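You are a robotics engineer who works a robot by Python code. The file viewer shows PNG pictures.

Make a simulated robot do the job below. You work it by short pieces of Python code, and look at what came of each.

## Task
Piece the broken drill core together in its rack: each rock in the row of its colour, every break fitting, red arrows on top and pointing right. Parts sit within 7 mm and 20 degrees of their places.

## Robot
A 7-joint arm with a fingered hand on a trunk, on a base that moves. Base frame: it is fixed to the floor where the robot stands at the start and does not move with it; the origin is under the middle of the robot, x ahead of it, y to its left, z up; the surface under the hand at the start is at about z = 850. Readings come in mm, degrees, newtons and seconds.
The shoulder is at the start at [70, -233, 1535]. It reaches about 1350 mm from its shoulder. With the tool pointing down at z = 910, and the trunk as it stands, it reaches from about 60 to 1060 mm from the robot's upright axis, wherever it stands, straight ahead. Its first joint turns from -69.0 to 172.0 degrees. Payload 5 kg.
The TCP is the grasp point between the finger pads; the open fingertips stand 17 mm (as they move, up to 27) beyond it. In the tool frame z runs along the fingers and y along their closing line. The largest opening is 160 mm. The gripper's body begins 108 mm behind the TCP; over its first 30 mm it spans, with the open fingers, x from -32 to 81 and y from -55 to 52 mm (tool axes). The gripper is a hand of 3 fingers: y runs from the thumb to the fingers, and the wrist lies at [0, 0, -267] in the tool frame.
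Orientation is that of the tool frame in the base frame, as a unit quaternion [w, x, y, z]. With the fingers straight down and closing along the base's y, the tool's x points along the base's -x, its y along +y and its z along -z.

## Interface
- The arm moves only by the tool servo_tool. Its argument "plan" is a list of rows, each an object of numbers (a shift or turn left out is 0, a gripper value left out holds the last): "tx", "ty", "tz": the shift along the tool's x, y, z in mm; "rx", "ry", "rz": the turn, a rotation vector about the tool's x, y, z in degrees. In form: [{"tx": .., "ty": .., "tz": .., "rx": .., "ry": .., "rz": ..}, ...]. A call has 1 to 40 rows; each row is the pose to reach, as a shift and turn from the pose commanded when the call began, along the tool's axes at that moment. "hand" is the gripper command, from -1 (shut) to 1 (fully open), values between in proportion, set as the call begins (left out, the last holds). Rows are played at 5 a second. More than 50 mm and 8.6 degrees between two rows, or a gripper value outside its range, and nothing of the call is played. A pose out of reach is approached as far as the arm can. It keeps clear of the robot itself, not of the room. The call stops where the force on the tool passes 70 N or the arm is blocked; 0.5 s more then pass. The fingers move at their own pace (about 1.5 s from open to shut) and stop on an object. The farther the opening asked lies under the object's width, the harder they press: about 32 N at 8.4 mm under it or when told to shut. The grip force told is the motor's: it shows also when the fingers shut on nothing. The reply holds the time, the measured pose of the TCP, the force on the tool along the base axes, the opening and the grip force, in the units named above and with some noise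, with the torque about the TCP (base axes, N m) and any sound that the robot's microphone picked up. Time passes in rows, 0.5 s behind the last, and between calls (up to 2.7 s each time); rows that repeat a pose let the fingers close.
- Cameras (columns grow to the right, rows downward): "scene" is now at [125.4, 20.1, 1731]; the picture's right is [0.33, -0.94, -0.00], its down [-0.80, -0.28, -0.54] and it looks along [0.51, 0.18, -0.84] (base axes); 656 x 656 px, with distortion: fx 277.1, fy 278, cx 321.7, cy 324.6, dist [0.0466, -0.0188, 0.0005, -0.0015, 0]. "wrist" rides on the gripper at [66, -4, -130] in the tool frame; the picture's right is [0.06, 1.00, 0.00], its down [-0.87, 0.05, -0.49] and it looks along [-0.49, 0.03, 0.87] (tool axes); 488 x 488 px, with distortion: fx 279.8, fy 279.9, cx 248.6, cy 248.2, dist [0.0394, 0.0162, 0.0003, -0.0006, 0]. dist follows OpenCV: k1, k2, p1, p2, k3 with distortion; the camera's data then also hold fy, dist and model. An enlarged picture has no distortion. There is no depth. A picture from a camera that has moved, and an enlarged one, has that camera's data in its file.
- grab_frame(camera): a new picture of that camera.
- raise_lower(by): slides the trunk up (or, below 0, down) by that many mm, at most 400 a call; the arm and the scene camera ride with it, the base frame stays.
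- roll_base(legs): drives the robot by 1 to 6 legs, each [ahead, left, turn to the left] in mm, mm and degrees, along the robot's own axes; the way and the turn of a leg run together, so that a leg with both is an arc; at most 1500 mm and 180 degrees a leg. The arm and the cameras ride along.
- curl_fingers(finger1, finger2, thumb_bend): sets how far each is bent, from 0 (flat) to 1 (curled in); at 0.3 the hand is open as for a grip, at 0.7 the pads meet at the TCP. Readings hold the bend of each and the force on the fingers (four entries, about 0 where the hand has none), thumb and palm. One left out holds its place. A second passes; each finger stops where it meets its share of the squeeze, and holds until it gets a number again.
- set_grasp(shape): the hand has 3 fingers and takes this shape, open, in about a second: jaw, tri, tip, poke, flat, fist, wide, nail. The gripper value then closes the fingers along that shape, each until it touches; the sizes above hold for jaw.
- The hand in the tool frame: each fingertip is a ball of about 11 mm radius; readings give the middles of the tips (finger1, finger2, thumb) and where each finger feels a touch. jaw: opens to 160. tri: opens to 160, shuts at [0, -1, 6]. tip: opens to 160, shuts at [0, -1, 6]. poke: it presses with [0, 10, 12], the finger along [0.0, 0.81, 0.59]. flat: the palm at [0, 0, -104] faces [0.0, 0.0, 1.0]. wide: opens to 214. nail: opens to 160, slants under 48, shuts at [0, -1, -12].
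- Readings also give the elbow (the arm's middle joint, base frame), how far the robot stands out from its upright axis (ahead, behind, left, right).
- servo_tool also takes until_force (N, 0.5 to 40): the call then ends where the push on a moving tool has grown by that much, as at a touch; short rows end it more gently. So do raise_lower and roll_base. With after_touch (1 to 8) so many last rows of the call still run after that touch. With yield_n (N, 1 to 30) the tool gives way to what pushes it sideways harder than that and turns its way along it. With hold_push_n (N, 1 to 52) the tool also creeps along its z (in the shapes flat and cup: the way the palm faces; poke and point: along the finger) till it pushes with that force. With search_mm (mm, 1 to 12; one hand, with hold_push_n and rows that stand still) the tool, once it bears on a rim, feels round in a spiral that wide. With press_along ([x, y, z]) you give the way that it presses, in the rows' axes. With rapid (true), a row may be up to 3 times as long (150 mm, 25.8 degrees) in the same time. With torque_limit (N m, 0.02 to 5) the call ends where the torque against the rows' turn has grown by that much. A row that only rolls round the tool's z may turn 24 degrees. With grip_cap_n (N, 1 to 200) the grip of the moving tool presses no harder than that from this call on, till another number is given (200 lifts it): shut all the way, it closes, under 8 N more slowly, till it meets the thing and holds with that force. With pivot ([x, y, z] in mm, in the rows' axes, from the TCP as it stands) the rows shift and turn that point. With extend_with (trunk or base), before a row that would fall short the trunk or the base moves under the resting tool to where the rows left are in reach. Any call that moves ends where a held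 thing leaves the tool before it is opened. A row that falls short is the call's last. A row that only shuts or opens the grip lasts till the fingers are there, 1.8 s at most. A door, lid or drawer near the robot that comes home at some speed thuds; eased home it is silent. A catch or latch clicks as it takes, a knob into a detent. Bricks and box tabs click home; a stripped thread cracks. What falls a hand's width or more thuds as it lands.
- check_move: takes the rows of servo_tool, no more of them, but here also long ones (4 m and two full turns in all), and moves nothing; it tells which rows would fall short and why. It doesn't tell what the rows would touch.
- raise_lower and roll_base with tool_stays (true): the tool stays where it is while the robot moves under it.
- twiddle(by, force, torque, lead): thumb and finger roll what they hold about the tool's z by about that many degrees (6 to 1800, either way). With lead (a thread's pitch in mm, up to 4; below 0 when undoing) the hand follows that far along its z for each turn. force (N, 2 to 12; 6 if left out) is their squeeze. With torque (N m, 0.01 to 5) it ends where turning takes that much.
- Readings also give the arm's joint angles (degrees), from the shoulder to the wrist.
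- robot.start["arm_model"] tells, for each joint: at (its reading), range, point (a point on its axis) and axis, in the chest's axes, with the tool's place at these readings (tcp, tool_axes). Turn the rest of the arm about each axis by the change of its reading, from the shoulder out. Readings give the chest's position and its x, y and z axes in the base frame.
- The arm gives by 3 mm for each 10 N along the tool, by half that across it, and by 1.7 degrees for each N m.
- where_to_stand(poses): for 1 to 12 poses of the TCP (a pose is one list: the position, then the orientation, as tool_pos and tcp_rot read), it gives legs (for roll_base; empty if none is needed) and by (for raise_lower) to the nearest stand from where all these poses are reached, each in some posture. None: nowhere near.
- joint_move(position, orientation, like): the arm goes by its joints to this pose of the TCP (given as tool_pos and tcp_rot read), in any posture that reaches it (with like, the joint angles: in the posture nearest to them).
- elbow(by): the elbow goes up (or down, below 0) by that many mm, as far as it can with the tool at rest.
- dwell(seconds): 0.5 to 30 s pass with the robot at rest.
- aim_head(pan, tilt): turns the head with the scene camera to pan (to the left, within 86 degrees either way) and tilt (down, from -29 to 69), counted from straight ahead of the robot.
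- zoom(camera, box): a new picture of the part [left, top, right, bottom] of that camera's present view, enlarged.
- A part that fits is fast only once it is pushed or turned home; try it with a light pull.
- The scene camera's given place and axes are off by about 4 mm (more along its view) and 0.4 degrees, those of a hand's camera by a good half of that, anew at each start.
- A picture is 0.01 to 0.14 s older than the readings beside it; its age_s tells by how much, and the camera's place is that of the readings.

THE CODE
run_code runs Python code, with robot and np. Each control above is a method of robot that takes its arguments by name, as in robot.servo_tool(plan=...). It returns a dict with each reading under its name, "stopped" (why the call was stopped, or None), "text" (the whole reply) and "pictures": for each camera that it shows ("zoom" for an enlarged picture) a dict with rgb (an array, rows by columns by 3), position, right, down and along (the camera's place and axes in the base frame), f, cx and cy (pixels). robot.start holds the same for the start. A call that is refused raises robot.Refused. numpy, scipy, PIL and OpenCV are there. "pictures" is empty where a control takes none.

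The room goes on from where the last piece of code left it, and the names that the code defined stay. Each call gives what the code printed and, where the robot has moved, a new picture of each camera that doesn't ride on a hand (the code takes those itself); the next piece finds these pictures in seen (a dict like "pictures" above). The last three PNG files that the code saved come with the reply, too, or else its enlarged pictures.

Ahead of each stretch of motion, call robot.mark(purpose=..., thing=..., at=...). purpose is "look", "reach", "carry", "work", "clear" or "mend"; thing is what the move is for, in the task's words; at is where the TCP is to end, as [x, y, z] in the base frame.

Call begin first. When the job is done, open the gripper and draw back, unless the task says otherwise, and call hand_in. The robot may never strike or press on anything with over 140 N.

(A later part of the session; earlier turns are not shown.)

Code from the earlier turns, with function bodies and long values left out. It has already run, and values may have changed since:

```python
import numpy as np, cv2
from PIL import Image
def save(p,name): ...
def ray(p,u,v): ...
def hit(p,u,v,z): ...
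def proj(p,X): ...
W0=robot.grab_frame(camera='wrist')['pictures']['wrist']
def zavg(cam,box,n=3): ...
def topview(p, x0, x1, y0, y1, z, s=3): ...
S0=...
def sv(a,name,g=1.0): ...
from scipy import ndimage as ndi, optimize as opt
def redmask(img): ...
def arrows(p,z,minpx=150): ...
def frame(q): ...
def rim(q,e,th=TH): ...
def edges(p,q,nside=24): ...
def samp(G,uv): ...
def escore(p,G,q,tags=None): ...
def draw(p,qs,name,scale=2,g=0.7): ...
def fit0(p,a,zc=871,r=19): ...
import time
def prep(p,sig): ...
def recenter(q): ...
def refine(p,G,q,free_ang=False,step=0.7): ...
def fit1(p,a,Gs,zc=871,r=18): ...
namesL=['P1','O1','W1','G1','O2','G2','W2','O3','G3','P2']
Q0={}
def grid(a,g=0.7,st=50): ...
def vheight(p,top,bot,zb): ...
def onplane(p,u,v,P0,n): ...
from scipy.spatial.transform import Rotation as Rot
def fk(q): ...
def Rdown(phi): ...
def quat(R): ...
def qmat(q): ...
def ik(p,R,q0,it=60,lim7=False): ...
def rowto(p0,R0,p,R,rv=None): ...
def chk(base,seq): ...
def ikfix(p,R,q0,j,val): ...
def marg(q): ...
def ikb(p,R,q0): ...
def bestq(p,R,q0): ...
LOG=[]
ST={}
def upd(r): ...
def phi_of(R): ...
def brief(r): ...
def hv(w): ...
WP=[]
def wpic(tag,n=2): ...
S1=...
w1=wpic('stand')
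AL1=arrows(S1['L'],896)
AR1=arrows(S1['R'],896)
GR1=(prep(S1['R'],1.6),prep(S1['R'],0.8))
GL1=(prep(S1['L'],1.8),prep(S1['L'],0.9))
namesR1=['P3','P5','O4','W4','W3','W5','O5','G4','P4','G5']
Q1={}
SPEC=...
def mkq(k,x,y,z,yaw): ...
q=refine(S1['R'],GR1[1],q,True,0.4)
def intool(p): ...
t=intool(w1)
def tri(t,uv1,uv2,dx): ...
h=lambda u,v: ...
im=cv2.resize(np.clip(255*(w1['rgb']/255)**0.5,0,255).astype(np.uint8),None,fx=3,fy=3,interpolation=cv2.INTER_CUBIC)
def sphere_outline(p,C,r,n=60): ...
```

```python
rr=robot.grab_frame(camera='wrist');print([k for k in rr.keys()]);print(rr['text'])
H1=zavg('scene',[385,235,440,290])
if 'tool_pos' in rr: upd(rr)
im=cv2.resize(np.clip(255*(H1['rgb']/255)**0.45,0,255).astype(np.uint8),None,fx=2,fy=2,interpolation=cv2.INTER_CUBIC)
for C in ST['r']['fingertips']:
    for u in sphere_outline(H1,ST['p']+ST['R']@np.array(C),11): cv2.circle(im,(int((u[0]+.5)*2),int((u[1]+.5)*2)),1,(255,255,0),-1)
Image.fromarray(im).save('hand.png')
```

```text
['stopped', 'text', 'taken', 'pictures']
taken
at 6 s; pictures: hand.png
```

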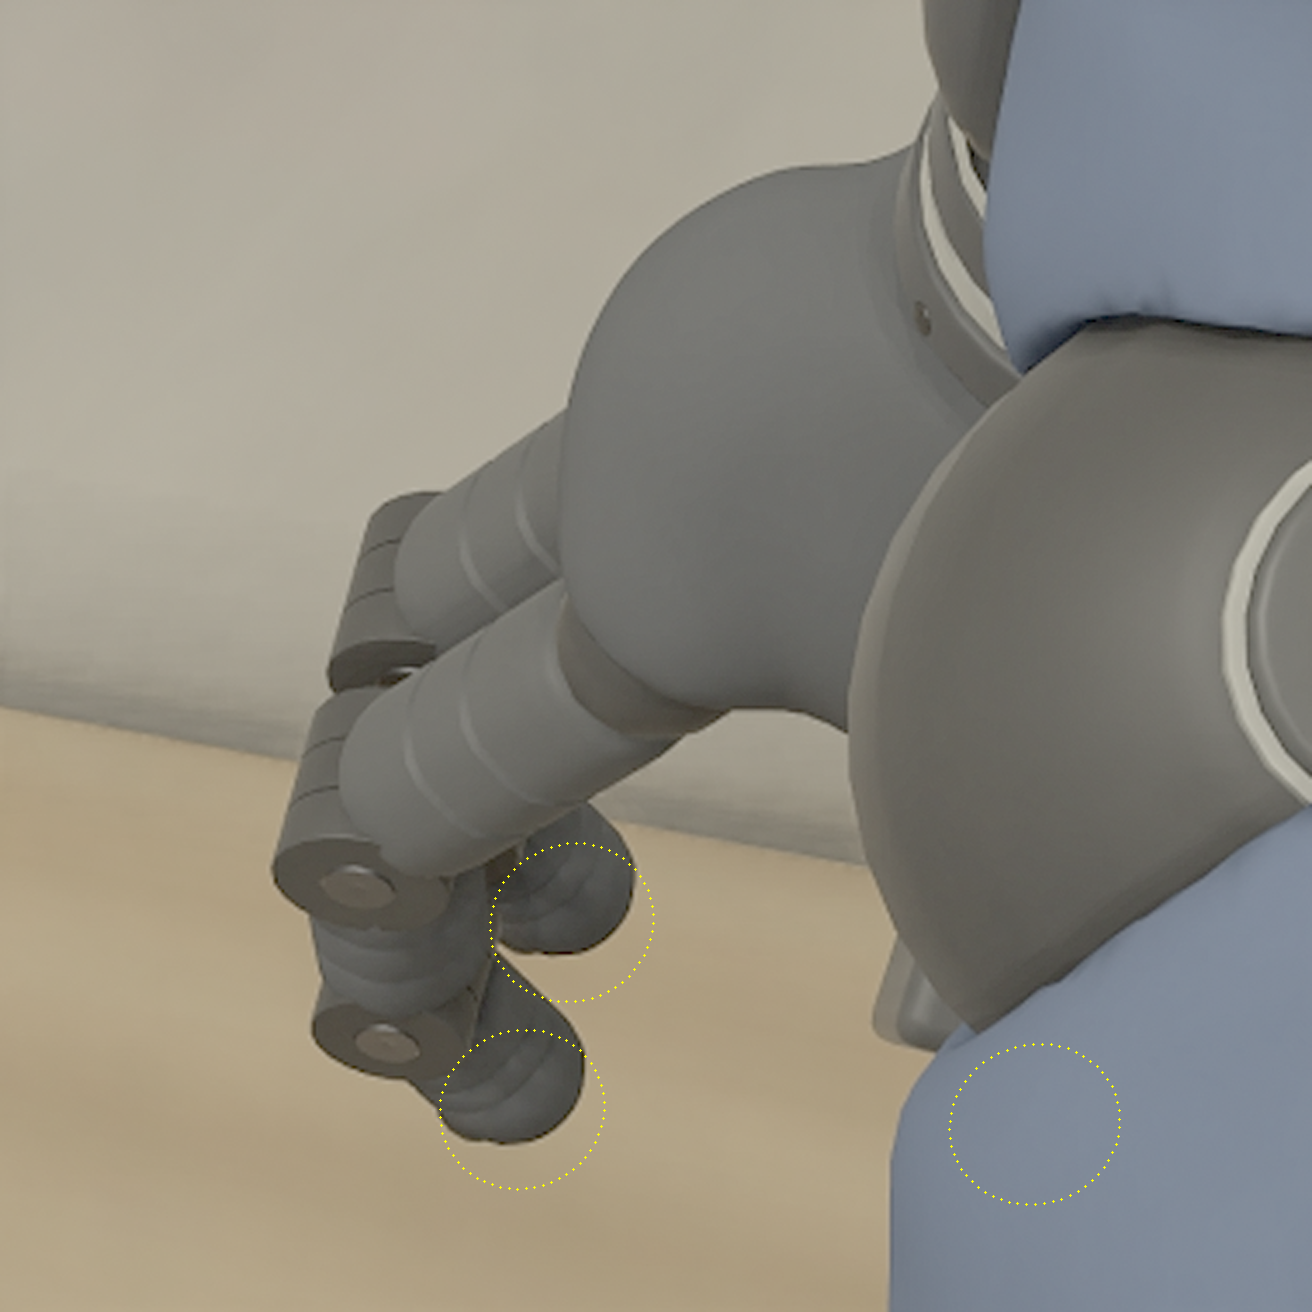

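```python
for i in range(5):
    p=robot.grab_frame(camera='wrist')['pictures']['wrist'];print(p['position'],p['right'],p['along'],p['age_s'])
print(ST['p'],ST['R'])
for l in LOG:
    c=np.array(l['chest position']);A=np.array(l['chest axes']).T
    Pp,Rc,_,_=fk(np.array(l['joint angles']));print(l['tool_pos'],(c+A@Pp).round(1),l['tcp_rot'],np.round(quat(A@Rc),4))
print(robot.start['text'])
```

```text
[ 784.8  464.1 1139.8] [-0.0577  0.9982 -0.0178] [ 0.7003  0.0277 -0.7133] 0.038
[ 784.8  464.1 1139.8] [-0.0577  0.9982 -0.0178] [ 0.7003  0.0277 -0.7133] 0.038
[ 784.8  464.1 1139.8] [-0.0577  0.9982 -0.0178] [ 0.7003  0.0277 -0.7133] 0.038
[ 784.8  464.1 1139.8] [-0.0577  0.9982 -0.0178] [ 0.7003  0.0277 -0.7133] 0.038
[ 784.8  464.1 1139.8] [-0.0577  0.9982 -0.0178] [ 0.7003  0.0277 -0.7133] 0.038
[ 880.   468.1 1032.9] [[-0.96512691  0.00423007  0.26174826]
 [ 0.00370181  0.99999    -0.00251123]
 [-0.26175626 -0.00145471 -0.96513292]]
[956.6, -76.5, 1061.0] [ 951.9  -76.3 1066.9] [-0.001, 0.0, 1.0, 0.001] [ 0.0026  0.      1.     -0.0007]
[820.5, -75.3, 1032.8] [ 814.3  -72.6 1037.2] [0.132, 0.001, 0.991, -0.002] [ 0.1338  0.0001  0.991  -0.0023]
[880.0, 468.1, 1032.9] [ 876.1  469.9 1037.3] [0.132, 0.002, 0.991, -0.001] [ 0.1338  0.0014  0.991  -0.0018]
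time_s: 0.0
tool_pos: [956.6, -76.5, 1061.0]
tcp_rot: [-0.001, 0.0, 1.0, 0.001]
ft_force: [-1.0, -1.2, 0.1]
torque: [-0.06, 0.03, 0.01]
width: 160.1
grasp_force: 0.1
shape: jaw
bend: [0.3, 0.3, 0.3]
finger forces: [0.1, 0.0, 0.0, 0.0, 0.0, 0.0]
fingertips: [[15.0, 90.3, 6.8], [-15.8, 90.2, 7.5], [0.1, -91.8, 4.9]]
joint angles: [42.6, -5.8, -10.1, 72.1, 5.9, -114.8, -84.0]
elbow: [476.6, -165.8, 1145.8]
trunk travel left (down, up): [-925.0, 15.0]
robot x, y, heading: [1.2, 2.1, 0.1]
stands out: [1011.0, 280.0, 280.0, 312.0]
chest position: [7.1, -3.0, 1534.0]
chest axes: [[1.0, 0.0, -0.0051], [0.0, 1.0, 0.0018], [0.0051, -0.0018, 1.0]]
head pan, tilt: [19.2, 57.2]
at 6 s; pictures: none, as the robot has not moved
```

```python
off=np.array([67.6,542.7,1534.4])
tp=np.array([537,597,990.]);ph=-87.5
q1,m=bestq(tp-off,Rdown(ph),[93,10,-119,124,-64,-13,17]);print(q1.round(1),m)
robot.mark(purpose='reach',thing='first granite piece',at=tp.tolist())
try:
    r=upd(robot.joint_move(position=tp.tolist(),orientation=quat(Rdown(ph)),like=[float(x) for x in q1]));print(r['text'])
    w=wpic('P2');sv(cv2.resize(w['rgb'],None,fx=2,fy=2),'w.png',0.6)
except robot.Refused as e: print('refused',e)
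```

```text
[  92.6    9.7 -120.1  122.9  -62.9  -13.2   16.8] 21.071846811789595
time_s: 13.3
tool_pos: [537.7, 596.6, 990.5]
tcp_rot: [0.001, 0.721, -0.693, 0.0]
ft_force: [-0.4, 0.2, -0.3]
torque: [0.0, 0.03, 0.01]
width: 44.7
grasp_force: 0.0
shape: jaw
bend: [0.59, 0.59, 0.59]
finger forces: [0.0, 0.1, 0.1, 0.0, 0.0, 0.0]
fingertips: [[15.4, 32.7, 6.4], [-15.0, 32.8, 6.4], [-0.4, -34.3, 4.6]]
joint angles: [91.1, 9.8, -118.3, 123.2, -65.6, -14.1, 17.6]
elbow: [690.2, 245.4, 1529.5]
trunk travel left (down, up): [-926.0, 14.0]
robot x, y, heading: [59.6, 547.2, -0.0]
stands out: [720.0, 280.0, 280.0, 394.0]
chest position: [69.1, 541.6, 1538.8]
chest axes: [[1.0, -0.0033, -0.0045], [0.0034, 1.0, 0.0018], [0.0045, -0.0018, 1.0]]
head pan, tilt: [19.2, 57.2]
at 13 s; pictures: scene, w.png
```

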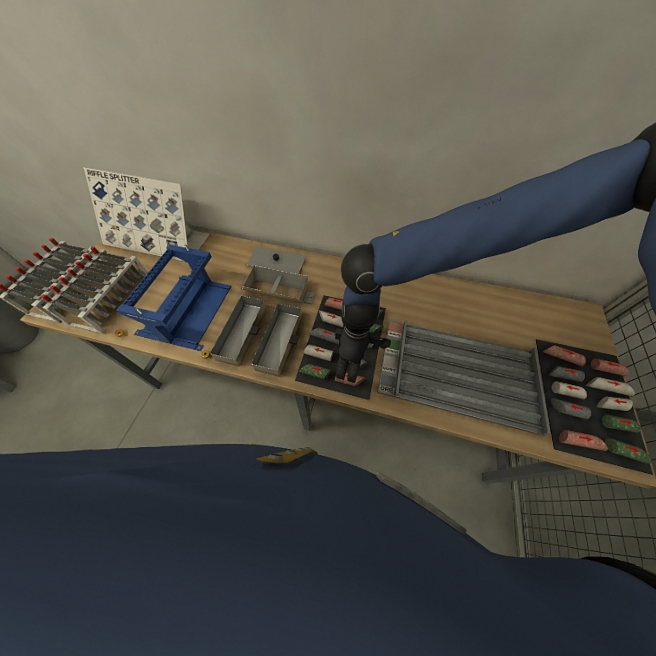

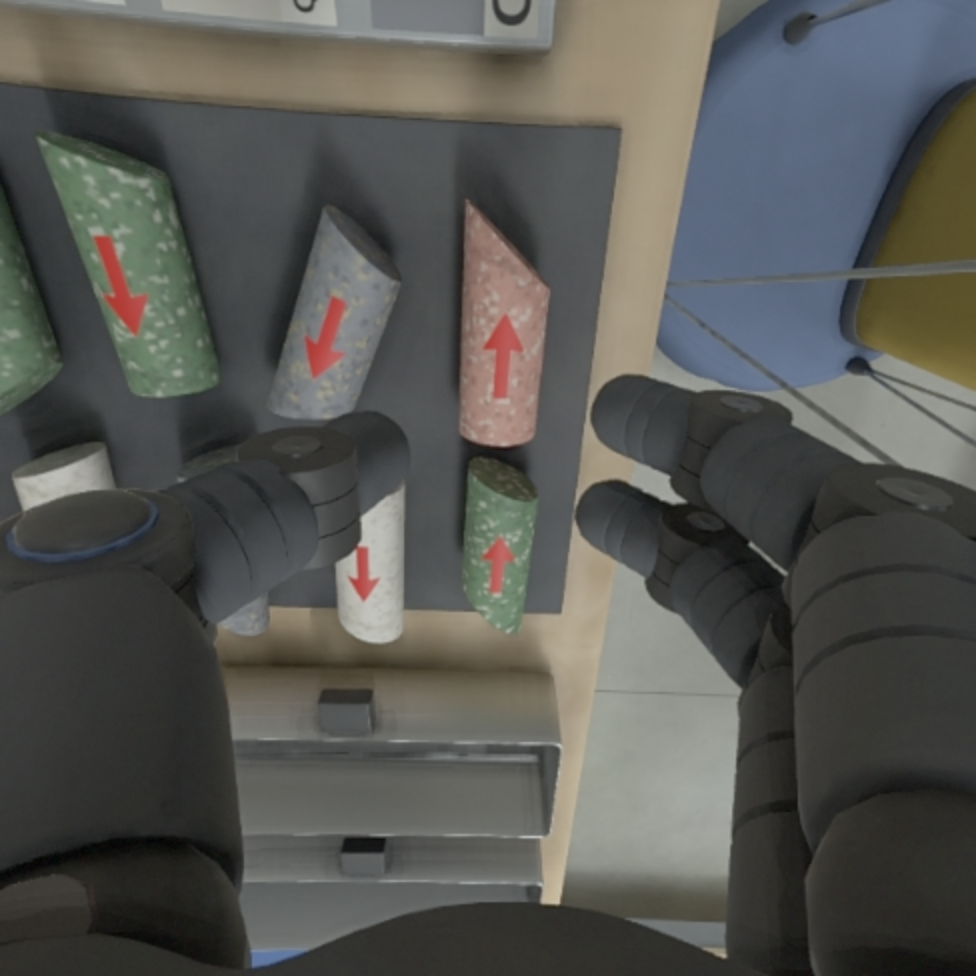

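```python
S2={'KL':zavg('scene',[375,310,475,410]),'KR':zavg('scene',[465,335,570,440]),'R1':zavg('scene',[546,335,656,445]),'R2':zavg('scene',[546,375,656,485])}
print(S2['KL']['position'],S2['KL']['along'])
a=zavg('scene',[378,372,410,404]);b=zavg('scene',[520,405,556,441]);S2['nl']=a;S2['nr']=b
sv(np.vstack([np.hstack([S2['KL']['rgb'],S2['KR']['rgb']]),np.hstack([a['rgb'],b['rgb']])]),'rk.png',0.7)
zz=robot.zoom(camera='wrist',box=[200,190,320,310])['pictures']['zoom'];print(zz['rgb'].shape,zz['f']);sv(cv2.resize(zz['rgb'],None,fx=2,fy=2),'wz.png',0.7)
```

```text
[ 185.7  564.6 1734.5] [ 0.5086  0.178  -0.8424]
(488, 488, 3) 1139.9
at 13 s; pictures: rk.png, wz.png
```

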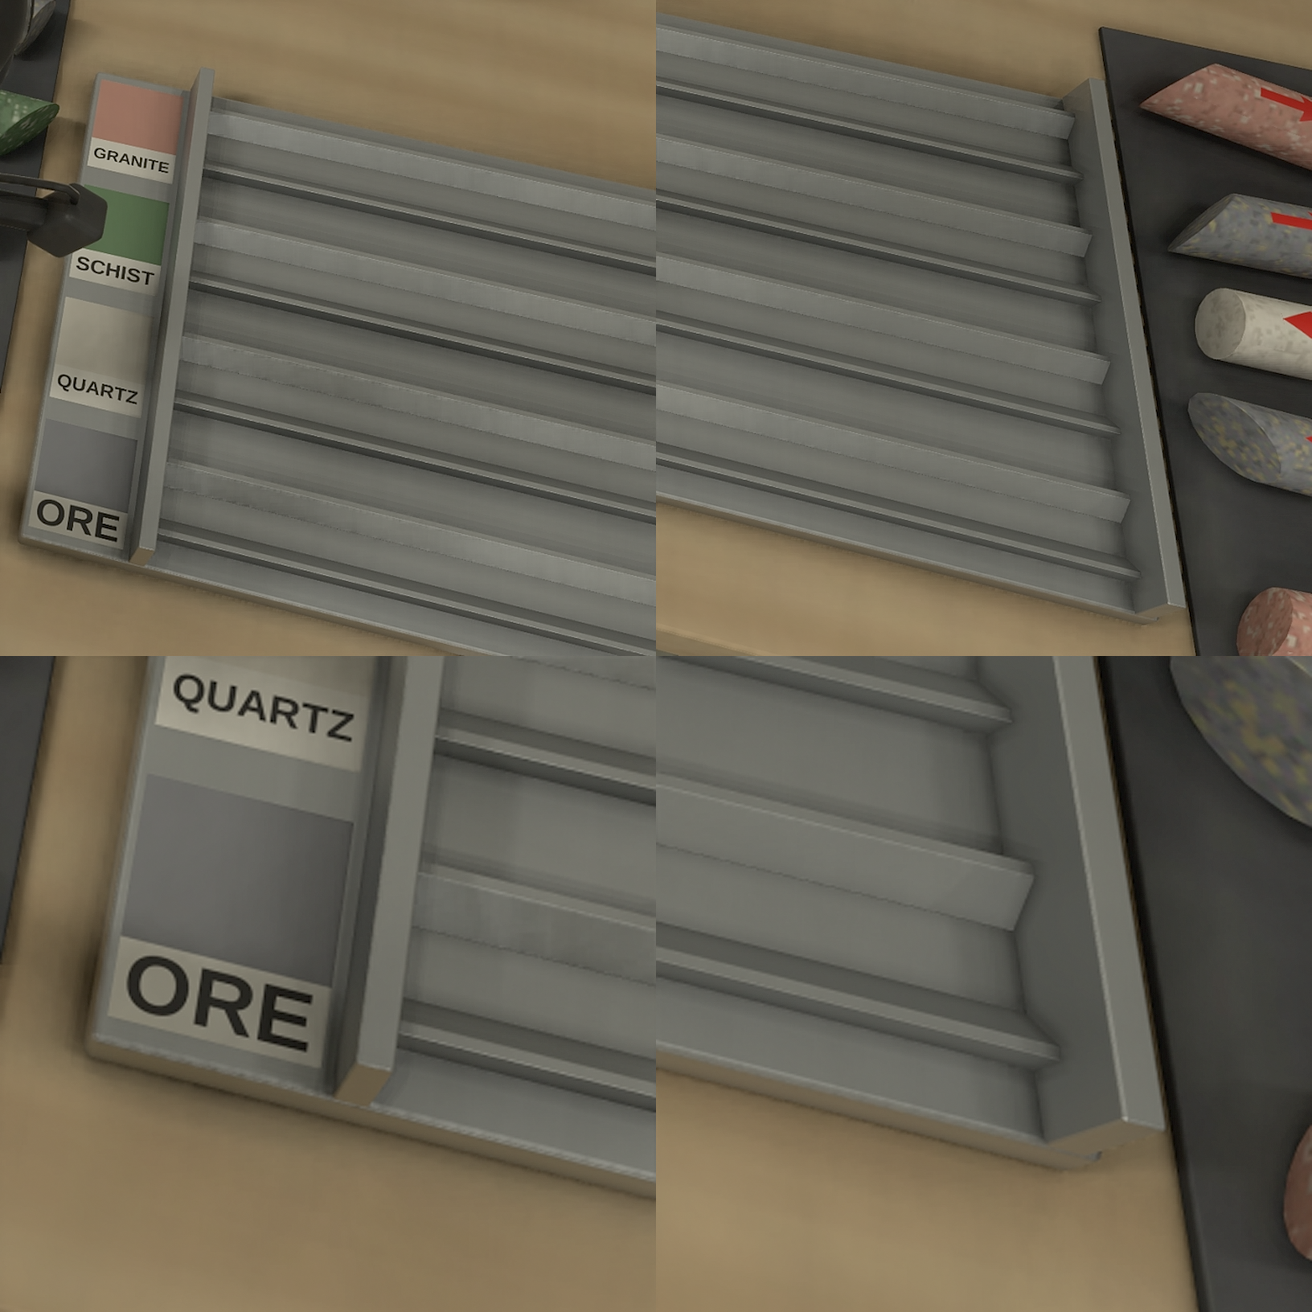

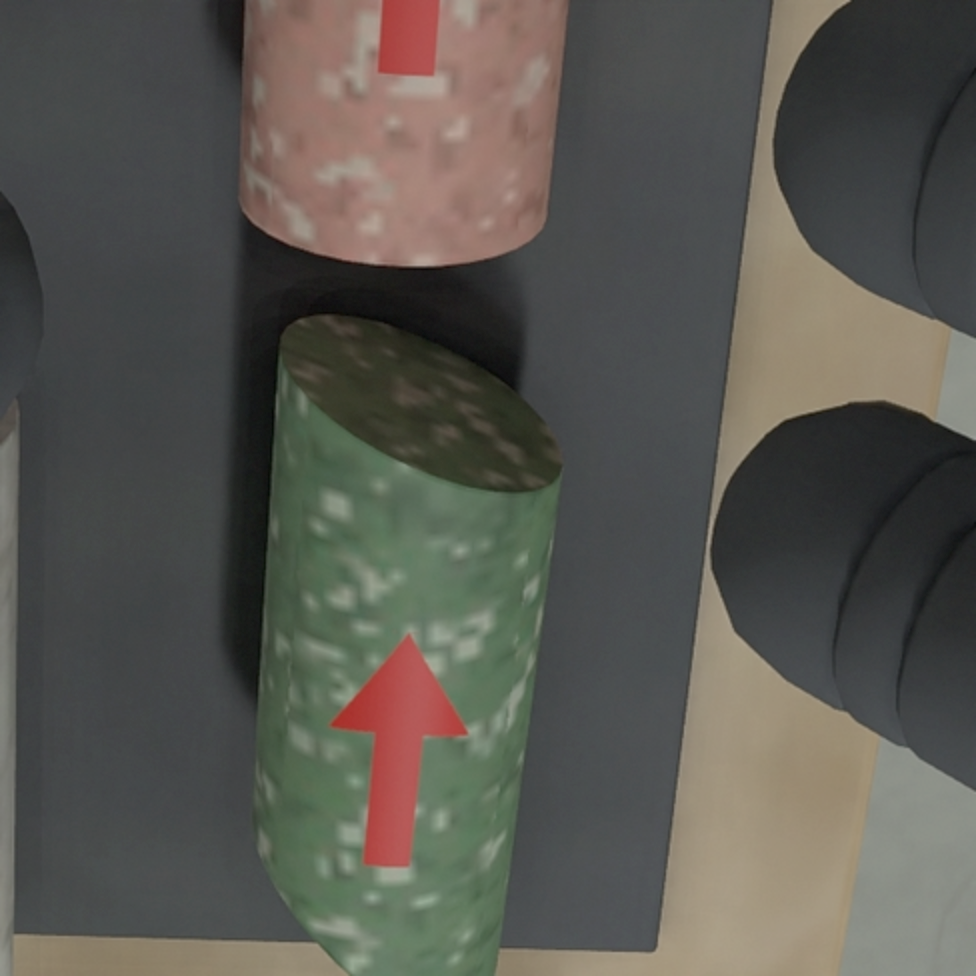

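```python
from scipy.sparse import lil_matrix
# finger mask for the wrist camera (from the picture with a bright background)
g=w1['rgb'].mean(2);fm=(g<75);fm[:150]=False
fm=ndi.binary_closing(fm,iterations=4);fm=ndi.binary_fill_holes(np.pad(fm,((0,1),(1,1)),constant_values=True))[:-1,1:-1]
FM=ndi.binary_dilation(fm,iterations=4)
FMH=FM.copy()
for sh in range(1,13): FMH[:,:248]|=np.roll(FM,sh,1)[:,:248];FMH[:,248:]|=np.roll(FM,-sh,1)[:,248:]
def corr(p,d):
    """apply a 6-vector (mm, degrees; camera axes) to a camera"""
    A=np.stack([p['right'],p['down'],p['along']],1);U_,_,V_=np.linalg.svd(A);A=U_@V_
    o={k:v for k,v in p.items()};o['position']=p['position']+A@d[:3];B=A@Rot.from_rotvec(np.radians(d[3:6])).as_matrix()
    o['right'],o['down'],o['along']=B.T;return o
def local_samples(p,q,nrim=48,nside=14):
    """visible edge samples as model coordinates (theta, frac) and image normals"""
    c,d,l,u=frame(q);o=p['position'];r=q[4];th=np.linspace(0,2*np.pi,nrim,endpoint=False);TT=[];FF=[];NN=[]
    for e in (0,1):
        R=rim(q,e,th);tn=proj(p,rim(q,e,th+0.02))-proj(p,rim(q,e,th-0.02));ln=np.linalg.norm(tn,axis=1);tn/=ln[:,None]+1e-9
        s,a,b=q[5+3*e:8+3*e];nf=(d-np.tan(np.radians(a))*l-np.tan(np.radians(b))*u)*(1 if e else -1);nf/=np.linalg.norm(nf)
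        ns=np.outer(np.cos(th),l)+np.outer(np.sin(th),u);V=o-R;V/=np.linalg.norm(V,axis=1)[:,None]
        vs=np.einsum('ij,ij->i',ns,V);vf=V@nf
        k=((vs>0.15)&((vf<0.0)|(vf>0.15)))|((vf>0.15)&(np.sin(th)>-0.6))
        TT.append(th[k]);FF.append(np.full(k.sum(),float(e)));NN.append(np.stack([-tn[k,1],tn[k,0]],1))
    oc=o-c;pv,pw=oc@l,oc@u;D=np.hypot(pv,pw);t0=np.arctan2(pw,pv);dt=np.arccos(r/D)
    for t in (t0-dt,t0+dt):
        f=np.linspace(0.06,0.94,nside);X=mpts(q,np.full(nside,t),f);uv=proj(p,X);tn=np.gradient(uv,axis=0);tn/=np.linalg.norm(tn,axis=1)[:,None]
        TT.append(np.full(nside,t));FF.append(f);NN.append(np.stack([-tn[:,1],tn[:,0]],1))
    return np.concatenate(TT),np.concatenate(FF),np.vstack(NN)
def mpts(q,th,f): return rim(q,0,th)*(1-f[:,None])+rim(q,1,th)*f[:,None]
def sdf(q,X):
    c,d,l,u=frame(q);Y=X-c;s=Y@d;v=Y@l;w=Y@u
    e=[np.hypot(v,w)-q[4]]
    for i,sg in((0,-1),(1,1)):
        s0,a,b=q[5+3*i:8+3*i];ta,tb=np.tan(np.radians(a)),np.tan(np.radians(b));e.append(sg*(s-s0-v*ta-w*tb)/np.sqrt(1+ta*ta+tb*tb))
    return np.max(e,0)
def occluded(p,X,others,m=1.5):
    V=p['position']-X;V/=np.linalg.norm(V,axis=1)[:,None];ts=np.arange(0,150,3.);Y=(X[:,None]+V[:,None]*ts[None,:,None]).reshape(-1,3);oc=np.zeros(len(X),bool)
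    for q in others:
        if np.linalg.norm(q[:3]-X.mean(0))<230: oc|=(sdf(q,Y).reshape(len(X),-1).min(1)<m)
    return oc
def measure(G,uv,N,rng_,thr=0.12):
    ts=np.arange(-rng_,rng_+.01,0.25);P=(uv[:,None]+N[:,None]*ts[None,:,None]).reshape(-1,2);Nn=np.repeat(N,len(ts),0)
    g=np.linalg.norm(samp(G[0],P)*Nn[:,:1]+samp(G[1],P)*Nn[:,1:],axis=1).reshape(len(uv),-1)
    i=(g*np.exp(-0.5*(ts/(rng_*1.2))**2)).argmax(1);ar=np.arange(len(uv))
    for _ in range(4):
        i=np.clip(i,1,len(ts)-2);i=i+(g[ar,i+1]>g[ar,i])*1-(g[ar,i-1]>g[ar,i])*1
    ok=(i>0)&(i<len(ts)-1);i=np.clip(i,1,len(ts)-2);a,b,c=g[ar,i-1],g[ar,i],g[ar,i+1]
    t=ts[i]+0.25*np.clip(0.5*(a-c)/(a-2*b+c-1e-9),-1,1)
    return uv+N*t[:,None],ok&(b>thr),b
def inview(p,X,uv):
    h,w=p['rgb'].shape[:2];k=(uv[:,0]>5)&(uv[:,0]<w-6)&(uv[:,1]>5)&(uv[:,1]<h-6)&((X-p['position'])@p['along']>30)
    if p.get('mask') is not None:
        b=p.get('base');
        if b is None: u2=uv
        else: bb=dict(p);bb.update({a:b[a] for a in('f','fy','cx','cy','dist')});u2=proj(bb,X)
        ii=np.clip(np.nan_to_num(u2).round().astype(int),0,487);k&=~p['mask'][ii[:,1],ii[:,0]]
    return k
def getG(p):
    if 'G' not in p: p['G']=prep(p,0.9)
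    return p['G']
def obs_piece(p,q,others,rmm):
    if (q[:3]-p['position'])@p['along']<60: return None
    th,f,N=local_samples(p,q);X=mpts(q,th,f);uv=proj(p,X);k=inview(p,X,uv)
    if k.sum()<10: return None
    k&=~occluded(p,X,others)
    if k.sum()<10: return None
    ppm=p['f']/((q[:3]-p['position'])@p['along'])
    m,ok,st=measure(getG(p),uv[k],N[k],max(1.5,rmm*ppm))
    if ok.sum()<10: return None
    return dict(th=th[k][ok],f=f[k][ok],N=N[k][ok],m=m[ok],ppm=ppm)
def fitpose(p,q,others,sched=(6,3,1.5,1.0),freez=False):
    q=q.copy()
    for rmm in sched:
        o=obs_piece(p,q,others,rmm)
        if o is None: return None,None
        def mk(x):
            t=q.copy();t[0]+=x[0];t[1]+=x[1];t[3]+=x[2]
            if freez:t[2]+=x[3]
            return t
        f=lambda x:np.r_[np.einsum('ij,ij->i',proj(p,mpts(mk(x),o['th'],o['f']))-o['m'],o['N'])/o['ppm'],x*0.02]
        r=opt.least_squares(f,np.zeros(4 if freez else 3),loss='cauchy',f_scale=max(0.2,rmm/5));q=mk(r.x)
    return q,(len(o['m']),np.median(np.abs(r.fun)))
Q={k:mkq(k,*Q1[k][:4]) for k in Q1}
for p in (W0,WP[0],WP[1],WP[2]): p['mask']=FM
W0['mask']=np.zeros_like(FM);W0['mask'][185:]=True
for nm,p in(('W0',W0),('back',WP[0]),('stand',WP[1]),('P2',WP[2])):
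    fit={}
    for k in Q:
        q,i=fitpose(p,Q[k]+np.r_[4,0,-3,np.zeros(8)],[Q[j] for j in Q if j!=k],freez=True,sched=(7,5,3,1.5,1))
        if q is not None and i[0]>25: fit[k]=q;print(nm,k,(q-Q[k])[:4].round(1),i[0],round(i[1],2))
    if nm in('back','P2'): draw(p,fit,f'f{nm}.png')
```

```text
W0 P3 [ -0.9  -1.8 -21.7  -0.1] 57 0.22
W0 P5 [ -0.9 -11.5 -54.6   5.4] 50 0.42
back P3 [-1.2 -3.6 -3.3 -6.7] 29 0.22
back P5 [-0.3  2.3  0.6 -0.9] 34 0.33
back O4 [-2.7 -1.4 -7.4 -0.3] 68 0.14
back W4 [-3.5 -0.3 -5.9 -0.3] 48 0.12
stand O1 [ 0.5 -2.9 -8.  -0.3] 45 0.08
P2 G2 [ 3.2 -3.8 -9.8 -0.4] 54 0.17
P2 O3 [ 0.7 -4.  -4.6 -0.3] 55 0.09
P2 G3 [  1.8  -1.  -10.2  -0.5] 40 0.16
P2 P2 [ 1.1 -3.  -6.2 -0.2] 49 0.11
at 13 s; pictures: fback.png, fP2.png
```

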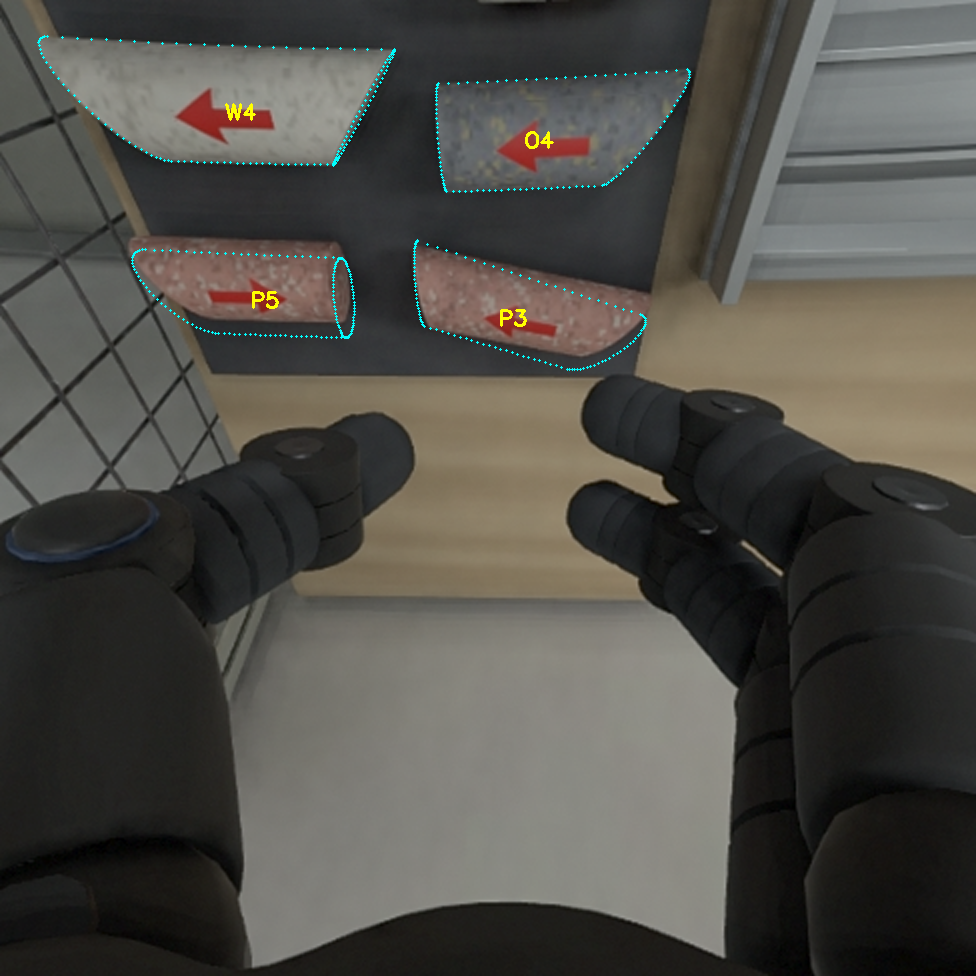

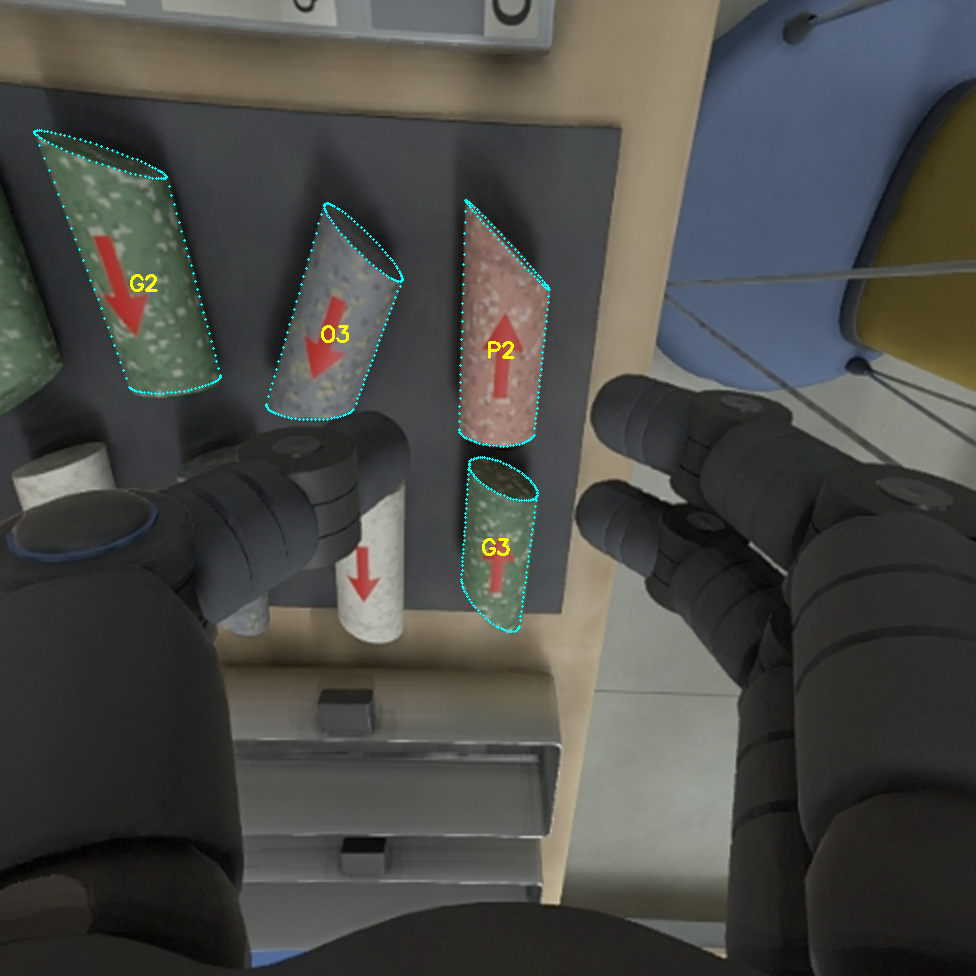

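```python
zz['mask']=FM;zz['base']=WP[2]
VIEWS=[dict(cam=0,pics=[S0['L'],S0['R']],skip={'P5','W4','W5','G4','G5'},sig=2.0),
       dict(cam=0,pics=[S1['L'],S1['R1'],S1['R2']],skip=set(),sig=1.0),
       dict(cam=0,pics=[S2['R1'],S2['R2']],skip=set(),sig=1.0),
       dict(cam=1,pics=[W0],skip=set(),sig=1.0),dict(cam=1,pics=[WP[0]],skip=set(),sig=0.8),dict(cam=1,pics=[WP[1]],skip=set(),sig=0.8),dict(cam=1,pics=[WP[2],zz],skip=set(),sig=0.8)]
for v in VIEWS: v['d']=np.zeros(6)
CAM=[np.zeros(6),np.zeros(6)]
names=list(SPEC)
# start values: pieces on the plane z=871, scene camera shifted to match
for k in names: Q[k]=mkq(k,Q1[k][0]+(0.5 if Q1[k][1]>200 else -2.5),Q1[k][1]+(-3 if Q1[k][1]>200 else -1),871,Q1[k][3]-0.3)
def camfit(v,Qt,Qs):
    p=v['pics'][0];X=np.array([Qt[k][:3] for k in Qs]);U=proj(p,np.array([Qs[k][:3] for k in Qs]))
    return opt.least_squares(lambda d:np.r_[(proj(corr(p,d),X)-U).ravel(),d*[.05,.05,.05,.5,.5,.5]],np.zeros(6)).x
CAM[0]=camfit(VIEWS[1],Q,Q1);VIEWS[0]['d']=camfit(VIEWS[0],Q,Q0)-CAM[0];print(CAM[0].round(2),VIEWS[0]['d'].round(2))
def bundle(VIEWS,Q,names,rmm,verbose=True):
    OB=[]
    for vi,v in enumerate(VIEWS):
        for p in v['pics']:
            getG(p);pc=corr(p,CAM[v['cam']]+v['d'])
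            for k in names:
                if k in v['skip']: continue
                o=obs_piece(pc,Q[k],[Q[j] for j in names if j!=k and j not in v.get('gone',())],rmm)
                if o is not None and len(o['m'])>15: OB.append((vi,p,k,o))
    nv=len(VIEWS);x0=np.r_[CAM[0],CAM[1],np.concatenate([v['d'] for v in VIEWS]),Q[names[0]][2],np.concatenate([Q[k][[0,1,3]] for k in names])];iz=12+6*nv
    def getq(x,k):
        q=Q[k].copy();i=iz+1+3*names.index(k);q[0],q[1],q[3]=x[i:i+3];q[2]=x[iz];return q
    def f(x):
        out=[];cs={}
        for vi,p,k,o in OB:
            if id(p) not in cs: c=VIEWS[vi]['cam'];cs[id(p)]=corr(p,x[6*c:6*c+6]+x[12+6*vi:18+6*vi])
            e=np.einsum('ij,ij->i',proj(cs[id(p)],mpts(getq(x,k),o['th'],o['f']))-o['m'],o['N'])/o['ppm']
            s=max(0.25,rmm/5);out.append(np.sign(e)*np.sqrt(np.log1p((e/s)**2))*s/0.6)
        out.append(x[:6]/[4,4,6,.4,.4,.4]);out.append(x[6:12]/[1.5,1.5,2,.25,.25,.25])
        for vi,v in enumerate(VIEWS): out.append(x[12+6*vi:18+6*vi]/(v['sig']*np.array([1,1,1,.1,.1,.1])))
        return np.concatenate(out)
    n=sum(len(o[3]['m']) for o in OB);Sp=lil_matrix((n+iz,len(x0)),dtype=int);i=0
    for vi,p,k,o in OB:
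        m=len(o['m']);c=VIEWS[vi]['cam'];j=iz+1+3*names.index(k)
        for a,b in((6*c,6*c+6),(12+6*vi,18+6*vi),(iz,iz+1),(j,j+3)): Sp[i:i+m,a:b]=1
        i+=m
    for j in range(iz): Sp[n+j,j]=1
    x=x0.copy()
    from scipy.optimize._numdiff import approx_derivative
    for it in range(5):
        J=approx_derivative(f,x,method='2-point',abs_step=1e-3,sparsity=Sp).toarray();e=f(x);dx=-np.linalg.solve(J.T@J+1e-6*np.eye(len(x)),J.T@e)
        for a in (1,.5,.25,0):
            if (f(x+a*dx)**2).sum()<=(e**2).sum(): break
        x=x+a*dx
    CAM[0]=x[:6];CAM[1]=x[6:12]
    for vi,v in enumerate(VIEWS): v['d']=x[12+6*vi:18+6*vi]
    for k in names: Q[k]=getq(x,k)
    if verbose: print('rmm',rmm,'n',n,'med',np.median(np.abs(f(x)[:n])*0.6).round(3),'z',x[iz].round(2),'scene',CAM[0].round(2),'wrist',CAM[1].round(2))
t0=time.time()
for rmm in (4,2.5,1.5,1.0): bundle(VIEWS,Q,names,rmm)
print(time.time()-t0)
for v in VIEWS: print(v['cam'],v['d'].round(2))
for k in names: print(k,Q[k][:4].round(1))
draw(corr(WP[0],CAM[1]+VIEWS[4]['d']),Q,'fback.png');draw(corr(WP[2],CAM[1]+VIEWS[6]['d']),{k:Q[k] for k in namesL},'fP2.png')
```

```text
[ 5.03  3.98  5.25 -0.   -0.11  0.18] [-3.19  2.1   2.58  0.12  0.18 -0.01]
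rmm 4 n 5174 med 0.128 z 870.36 scene [ 0.3  -2.84  9.05 -0.12  0.36  0.75] wrist [-3.53 -0.05  0.86  0.03 -0.41  0.47]
rmm 2.5 n 5152 med 0.122 z 870.36 scene [ 0.3  -2.84  9.05 -0.12  0.36  0.75] wrist [-3.53 -0.05  0.86  0.03 -0.41  0.47]
rmm 1.5 n 5124 med 0.118 z 870.36 scene [ 0.3  -2.84  9.05 -0.12  0.36  0.75] wrist [-3.53 -0.05  0.86  0.03 -0.41  0.47]
rmm 1.0 n 5075 med 0.116 z 870.36 scene [ 0.3  -2.84  9.05 -0.12  0.36  0.75] wrist [-3.53 -0.05  0.86  0.03 -0.41  0.47]
19.098145723342896
0 [-2.34  3.22 -3.25 -0.07  0.04  0.03]
0 [ 0.29 -0.6   0.59  0.    0.01  0.02]
0 [ 0.31 -0.38  0.48  0.01  0.    0.02]
1 [-1.01 -1.8  -0.34  0.08 -0.05  0.01]
1 [ 0.15 -1.14 -2.01  0.04  0.01  0.02]
1 [ 0.08  2.36  1.45 -0.13 -0.03  0.05]
1 [-0.59 -0.08  0.92  0.04  0.01 -0.02]
O5 [658.5 -68.3 870.4  91.4]
O1 [825.6 592.8 870.4 -93.8]
O3 [612.3 595.6 870.4  69.5]
O2 [674.5 708.7 870.4  86.6]
O4 [778.6 -67.3 870.4 -85. ]
W2 [600.5 713.6 870.4  90. ]
W5 [ 718.1 -192.3  870.4  100.7]
W4 [ 776.8 -186.9  870.4  -86.7]
W1 [746.6 712.8 870.4 -92.1]
W3 [720.7 -65.7 870.4  93.9]
G4 [ 657.4 -194.8  870.4  -82.5]
G5 [ 581.9 -195.   870.4  -91.8]
G1 [753.4 588.9 870.4 -89.4]
G3 [532.5 701.1 870.4 -89.4]
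G2 [688.2 584.3 870.4  95.1]
P2 [540.1 595.4 870.4 -88.4]
P3 [851.2 -70.6 870.4 -98.3]
P1 [818.8 716.8 870.4  88.7]
P4 [572.9 -78.9 870.4 -82.8]
P5 [ 846.  -197.   870.4   92.5]
at 13 s; pictures: fback.png, fP2.png
```

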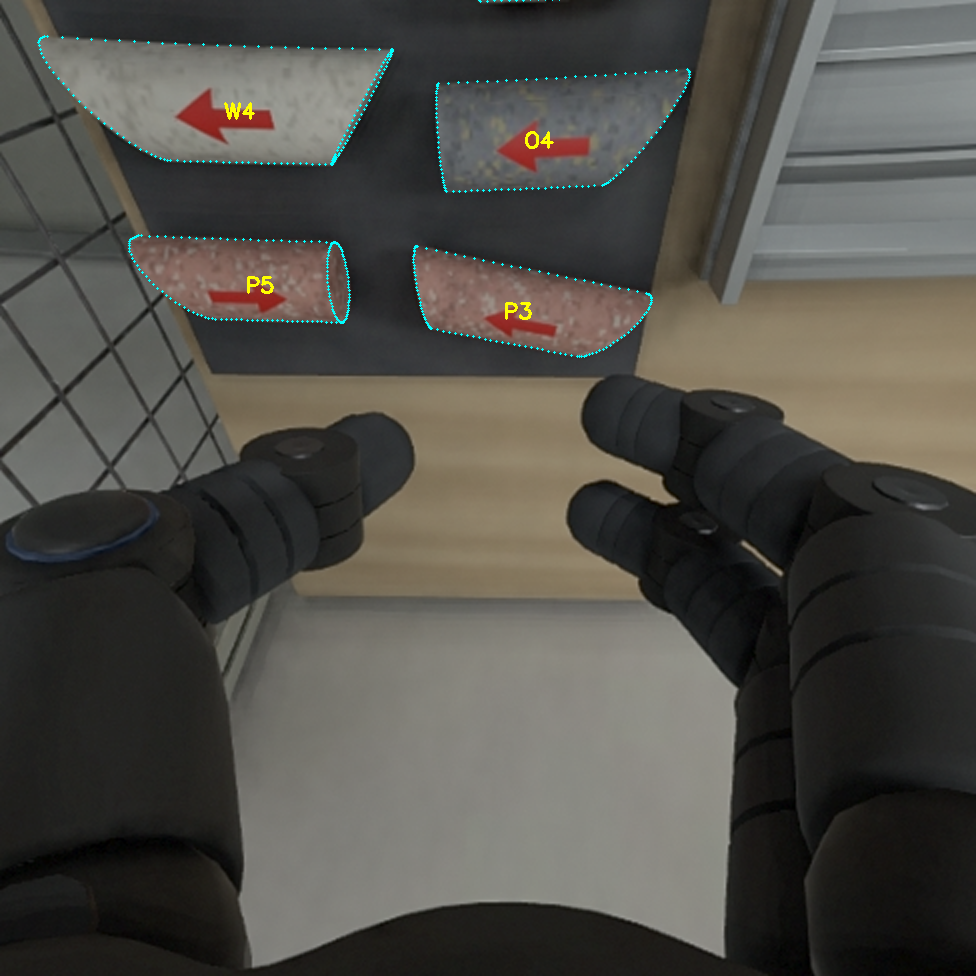

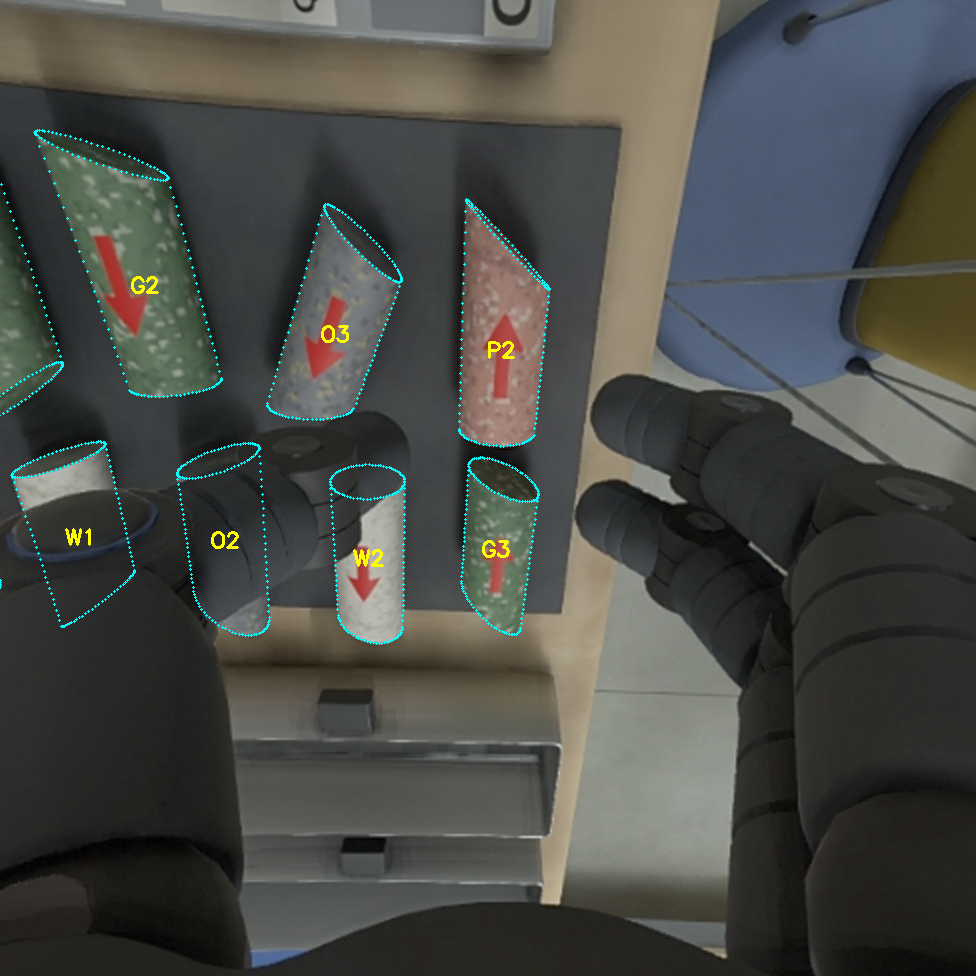

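```python
for w in WP: 
    t=intool(w);print(t['position'].round(2),t['right'].round(4),t['down'].round(4),t['along'].round(4))
def bundle(VIEWS,Q,names,rmm,verbose=True,its=8):
    OB=[]
    def cam_of(p,v,c6,d6,s3):
        pc=corr(p,c6+d6)
        if v.get('old'):
            Rz=Rot.from_rotvec([0,0,np.radians(s3[2])]).as_matrix();pc['position']=Rz@pc['position']+[s3[0],s3[1],0]
            for k in('right','down','along'): pc[k]=Rz@pc[k]
        return pc
    for vi,v in enumerate(VIEWS):
        for p in v['pics']:
            getG(p);pc=cam_of(p,v,CAM[v['cam']],v['d'],OLD)
            for k in names:
                if k in v['skip']: continue
                o=obs_piece(pc,Q[k],[Q[j] for j in names if j!=k and j not in v.get('gone',())],rmm)
                if o is not None and len(o['m'])>15: OB.append((vi,p,k,o))
    nv=len(VIEWS);x0=np.r_[CAM[0],CAM[1],np.concatenate([v['d'] for v in VIEWS]),OLD,Q[names[0]][2],np.concatenate([Q[k][[0,1,3]] for k in names])];iz=15+6*nv
    def getq(x,k):
        q=Q[k].copy();i=iz+1+3*names.index(k);q[0],q[1],q[3]=x[i:i+3];q[2]=x[iz];return q
    tipc=np.array([0,8,147.])
    def f(x):
        out=[];cs={}
        for vi,p,k,o in OB:
            if id(p) not in cs: c=VIEWS[vi]['cam'];cs[id(p)]=cam_of(p,VIEWS[vi],x[6*c:6*c+6],x[12+6*vi:18+6*vi],x[iz-3:iz])
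            out.append(np.einsum('ij,ij->i',proj(cs[id(p)],mpts(getq(x,k),o['th'],o['f']))-o['m'],o['N'])/o['ppm'])
        out.append(x[:6]/[4,4,6,.4,.4,.4]);out.append(x[6:12]/[1.5,1.5,2,.25,.25,.25])
        for vi,v in enumerate(VIEWS): out.append(x[12+6*vi:18+6*vi]/(v['sig']*np.array([1,1,1,.08,.08,.08])))
        out.append(x[iz-3:iz]/[5,5,.5]);out.append((x[6:9]+np.cross(np.radians(x[9:12]),tipc))[:2]/0.5)
        return np.concatenate(out)
    n=sum(len(o[3]['m']) for o in OB);Sp=lil_matrix((n+iz+2,len(x0)),dtype=int);i=0
    for vi,p,k,o in OB:
        m=len(o['m']);c=VIEWS[vi]['cam'];j=iz+1+3*names.index(k)
        for a,b in((6*c,6*c+6),(12+6*vi,18+6*vi),(iz-3,iz+1),(j,j+3)): Sp[i:i+m,a:b]=1
        i+=m
    for j in range(iz): Sp[n+j,j]=1
    Sp[n+iz:,6:12]=1
    x=x0.copy()
    from scipy.optimize._numdiff import approx_derivative,group_columns
    grp=group_columns(Sp)
    for it in range(its):
        if it%4==0: J=approx_derivative(f,x,method='2-point',abs_step=1e-3,sparsity=(Sp,grp)).toarray()
        e=f(x);s=max(0.2,rmm/5);w=np.ones(len(e));w[:n]=1/(1+(e[:n]/s)**2)/1.0**2
        H=J.T@(J*w[:,None]);x=x-np.linalg.solve(H+1e-6*np.eye(len(x)),J.T@(w*e))
    CAM[0]=x[:6];CAM[1]=x[6:12];OLD[:]=x[iz-3:iz]
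    for vi,v in enumerate(VIEWS): v['d']=x[12+6*vi:18+6*vi]
    for k in names: Q[k]=getq(x,k)
    if verbose: print('rmm',rmm,'n',n,'med',np.median(np.abs(f(x)[:n])).round(3),'z',x[iz].round(2),'scene',CAM[0].round(2),'wrist',CAM[1].round(2),'old',OLD.round(2))
OLD=np.zeros(3)
for i in (0,3,4): VIEWS[i]['old']=True
VIEWS[0]['sig']=1.0
for rmm in (2.5,1.5,1.0): bundle(VIEWS,Q,names,rmm)
for v in VIEWS: print(v['cam'],v['d'].round(2))
for k in names: print(k,Q[k][:4].round(1))
```

```text
[  66.07   -4.64 -128.46] [ 0.0639  0.998  -0.0016] [-0.8697  0.0549 -0.4906] [-0.4895  0.0327  0.8715]
[  63.88   -4.56 -128.08] [ 0.064   0.998  -0.0004] [-0.8699  0.0556 -0.4901] [-0.4891  0.0317  0.8717]
[  65.86   -3.12 -129.81] [0.0637 0.9979 0.0006] [-0.868   0.0557 -0.4935] [-0.4926  0.0309  0.8698]
rmm 2.5 n 5152 med 0.117 z 871.13 scene [ 4.29 -1.22  5.24 -0.26 -0.06  0.23] wrist [-0.15  0.08  0.51 -0.01  0.04 -0.06] old [ 0.11 -0.89 -0.03]
rmm 1.5 n 5137 med 0.116 z 871.19 scene [ 4.23 -1.01  5.25 -0.25 -0.05  0.23] wrist [-0.14  0.09  0.47 -0.    0.04 -0.07] old [ 0.06 -0.78 -0.03]
rmm 1.0 n 5083 med 0.113 z 871.23 scene [ 4.14 -0.83  5.27 -0.24 -0.05  0.23] wrist [-0.13  0.08  0.42 -0.    0.03 -0.07] old [ 0.04 -0.72 -0.04]
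0 [-0.02  0.03  0.05 -0.   -0.01 -0.02]
0 [ 0.15 -0.1   0.06 -0.01  0.    0.02]
0 [ 0.12  0.02  0.04 -0.    0.    0.01]
1 [-0.17 -0.11  0.13 -0.   -0.01 -0.  ]
1 [ 0.06  0.4  -0.37 -0.01 -0.    0.01]
1 [-0.06 -0.07 -0.1   0.   -0.   -0.  ]
1 [-0.01  0.    0.46  0.    0.01 -0.01]
O5 [660.7 -67.4 871.2  92.1]
O1 [819.9 595.5 871.2 -93.2]
O3 [606.9 595.9 871.2  70. ]
O2 [667.9 709.9 871.2  87.5]
O4 [780.5 -64.8 871.2 -84.3]
W2 [593.8 713.9 871.2  90.8]
W5 [ 721.5 -190.4  871.2  101.3]
W4 [ 780.1 -184.3  871.2  -86.1]
W1 [739.8 714.7 871.2 -91.3]
W3 [722.8 -63.9 871.2  94.6]
G4 [ 660.9 -193.6  871.2  -81.7]
G5 [ 585.6 -195.   871.2  -91. ]
G1 [747.9 590.8 871.2 -88.8]
G3 [525.9 700.6 871.2 -88.7]
G2 [682.9 585.4 871.2  95.9]
P2 [534.8 594.9 871.2 -87.8]
P3 [853.  -67.2 871.2 -97.7]
P1 [811.8 719.4 871.2  89.3]
P4 [575.3 -79.1 871.2 -82.1]
P5 [ 849.3 -193.5  871.2   93. ]
at 13 s; pictures: none, as the robot has not moved
```

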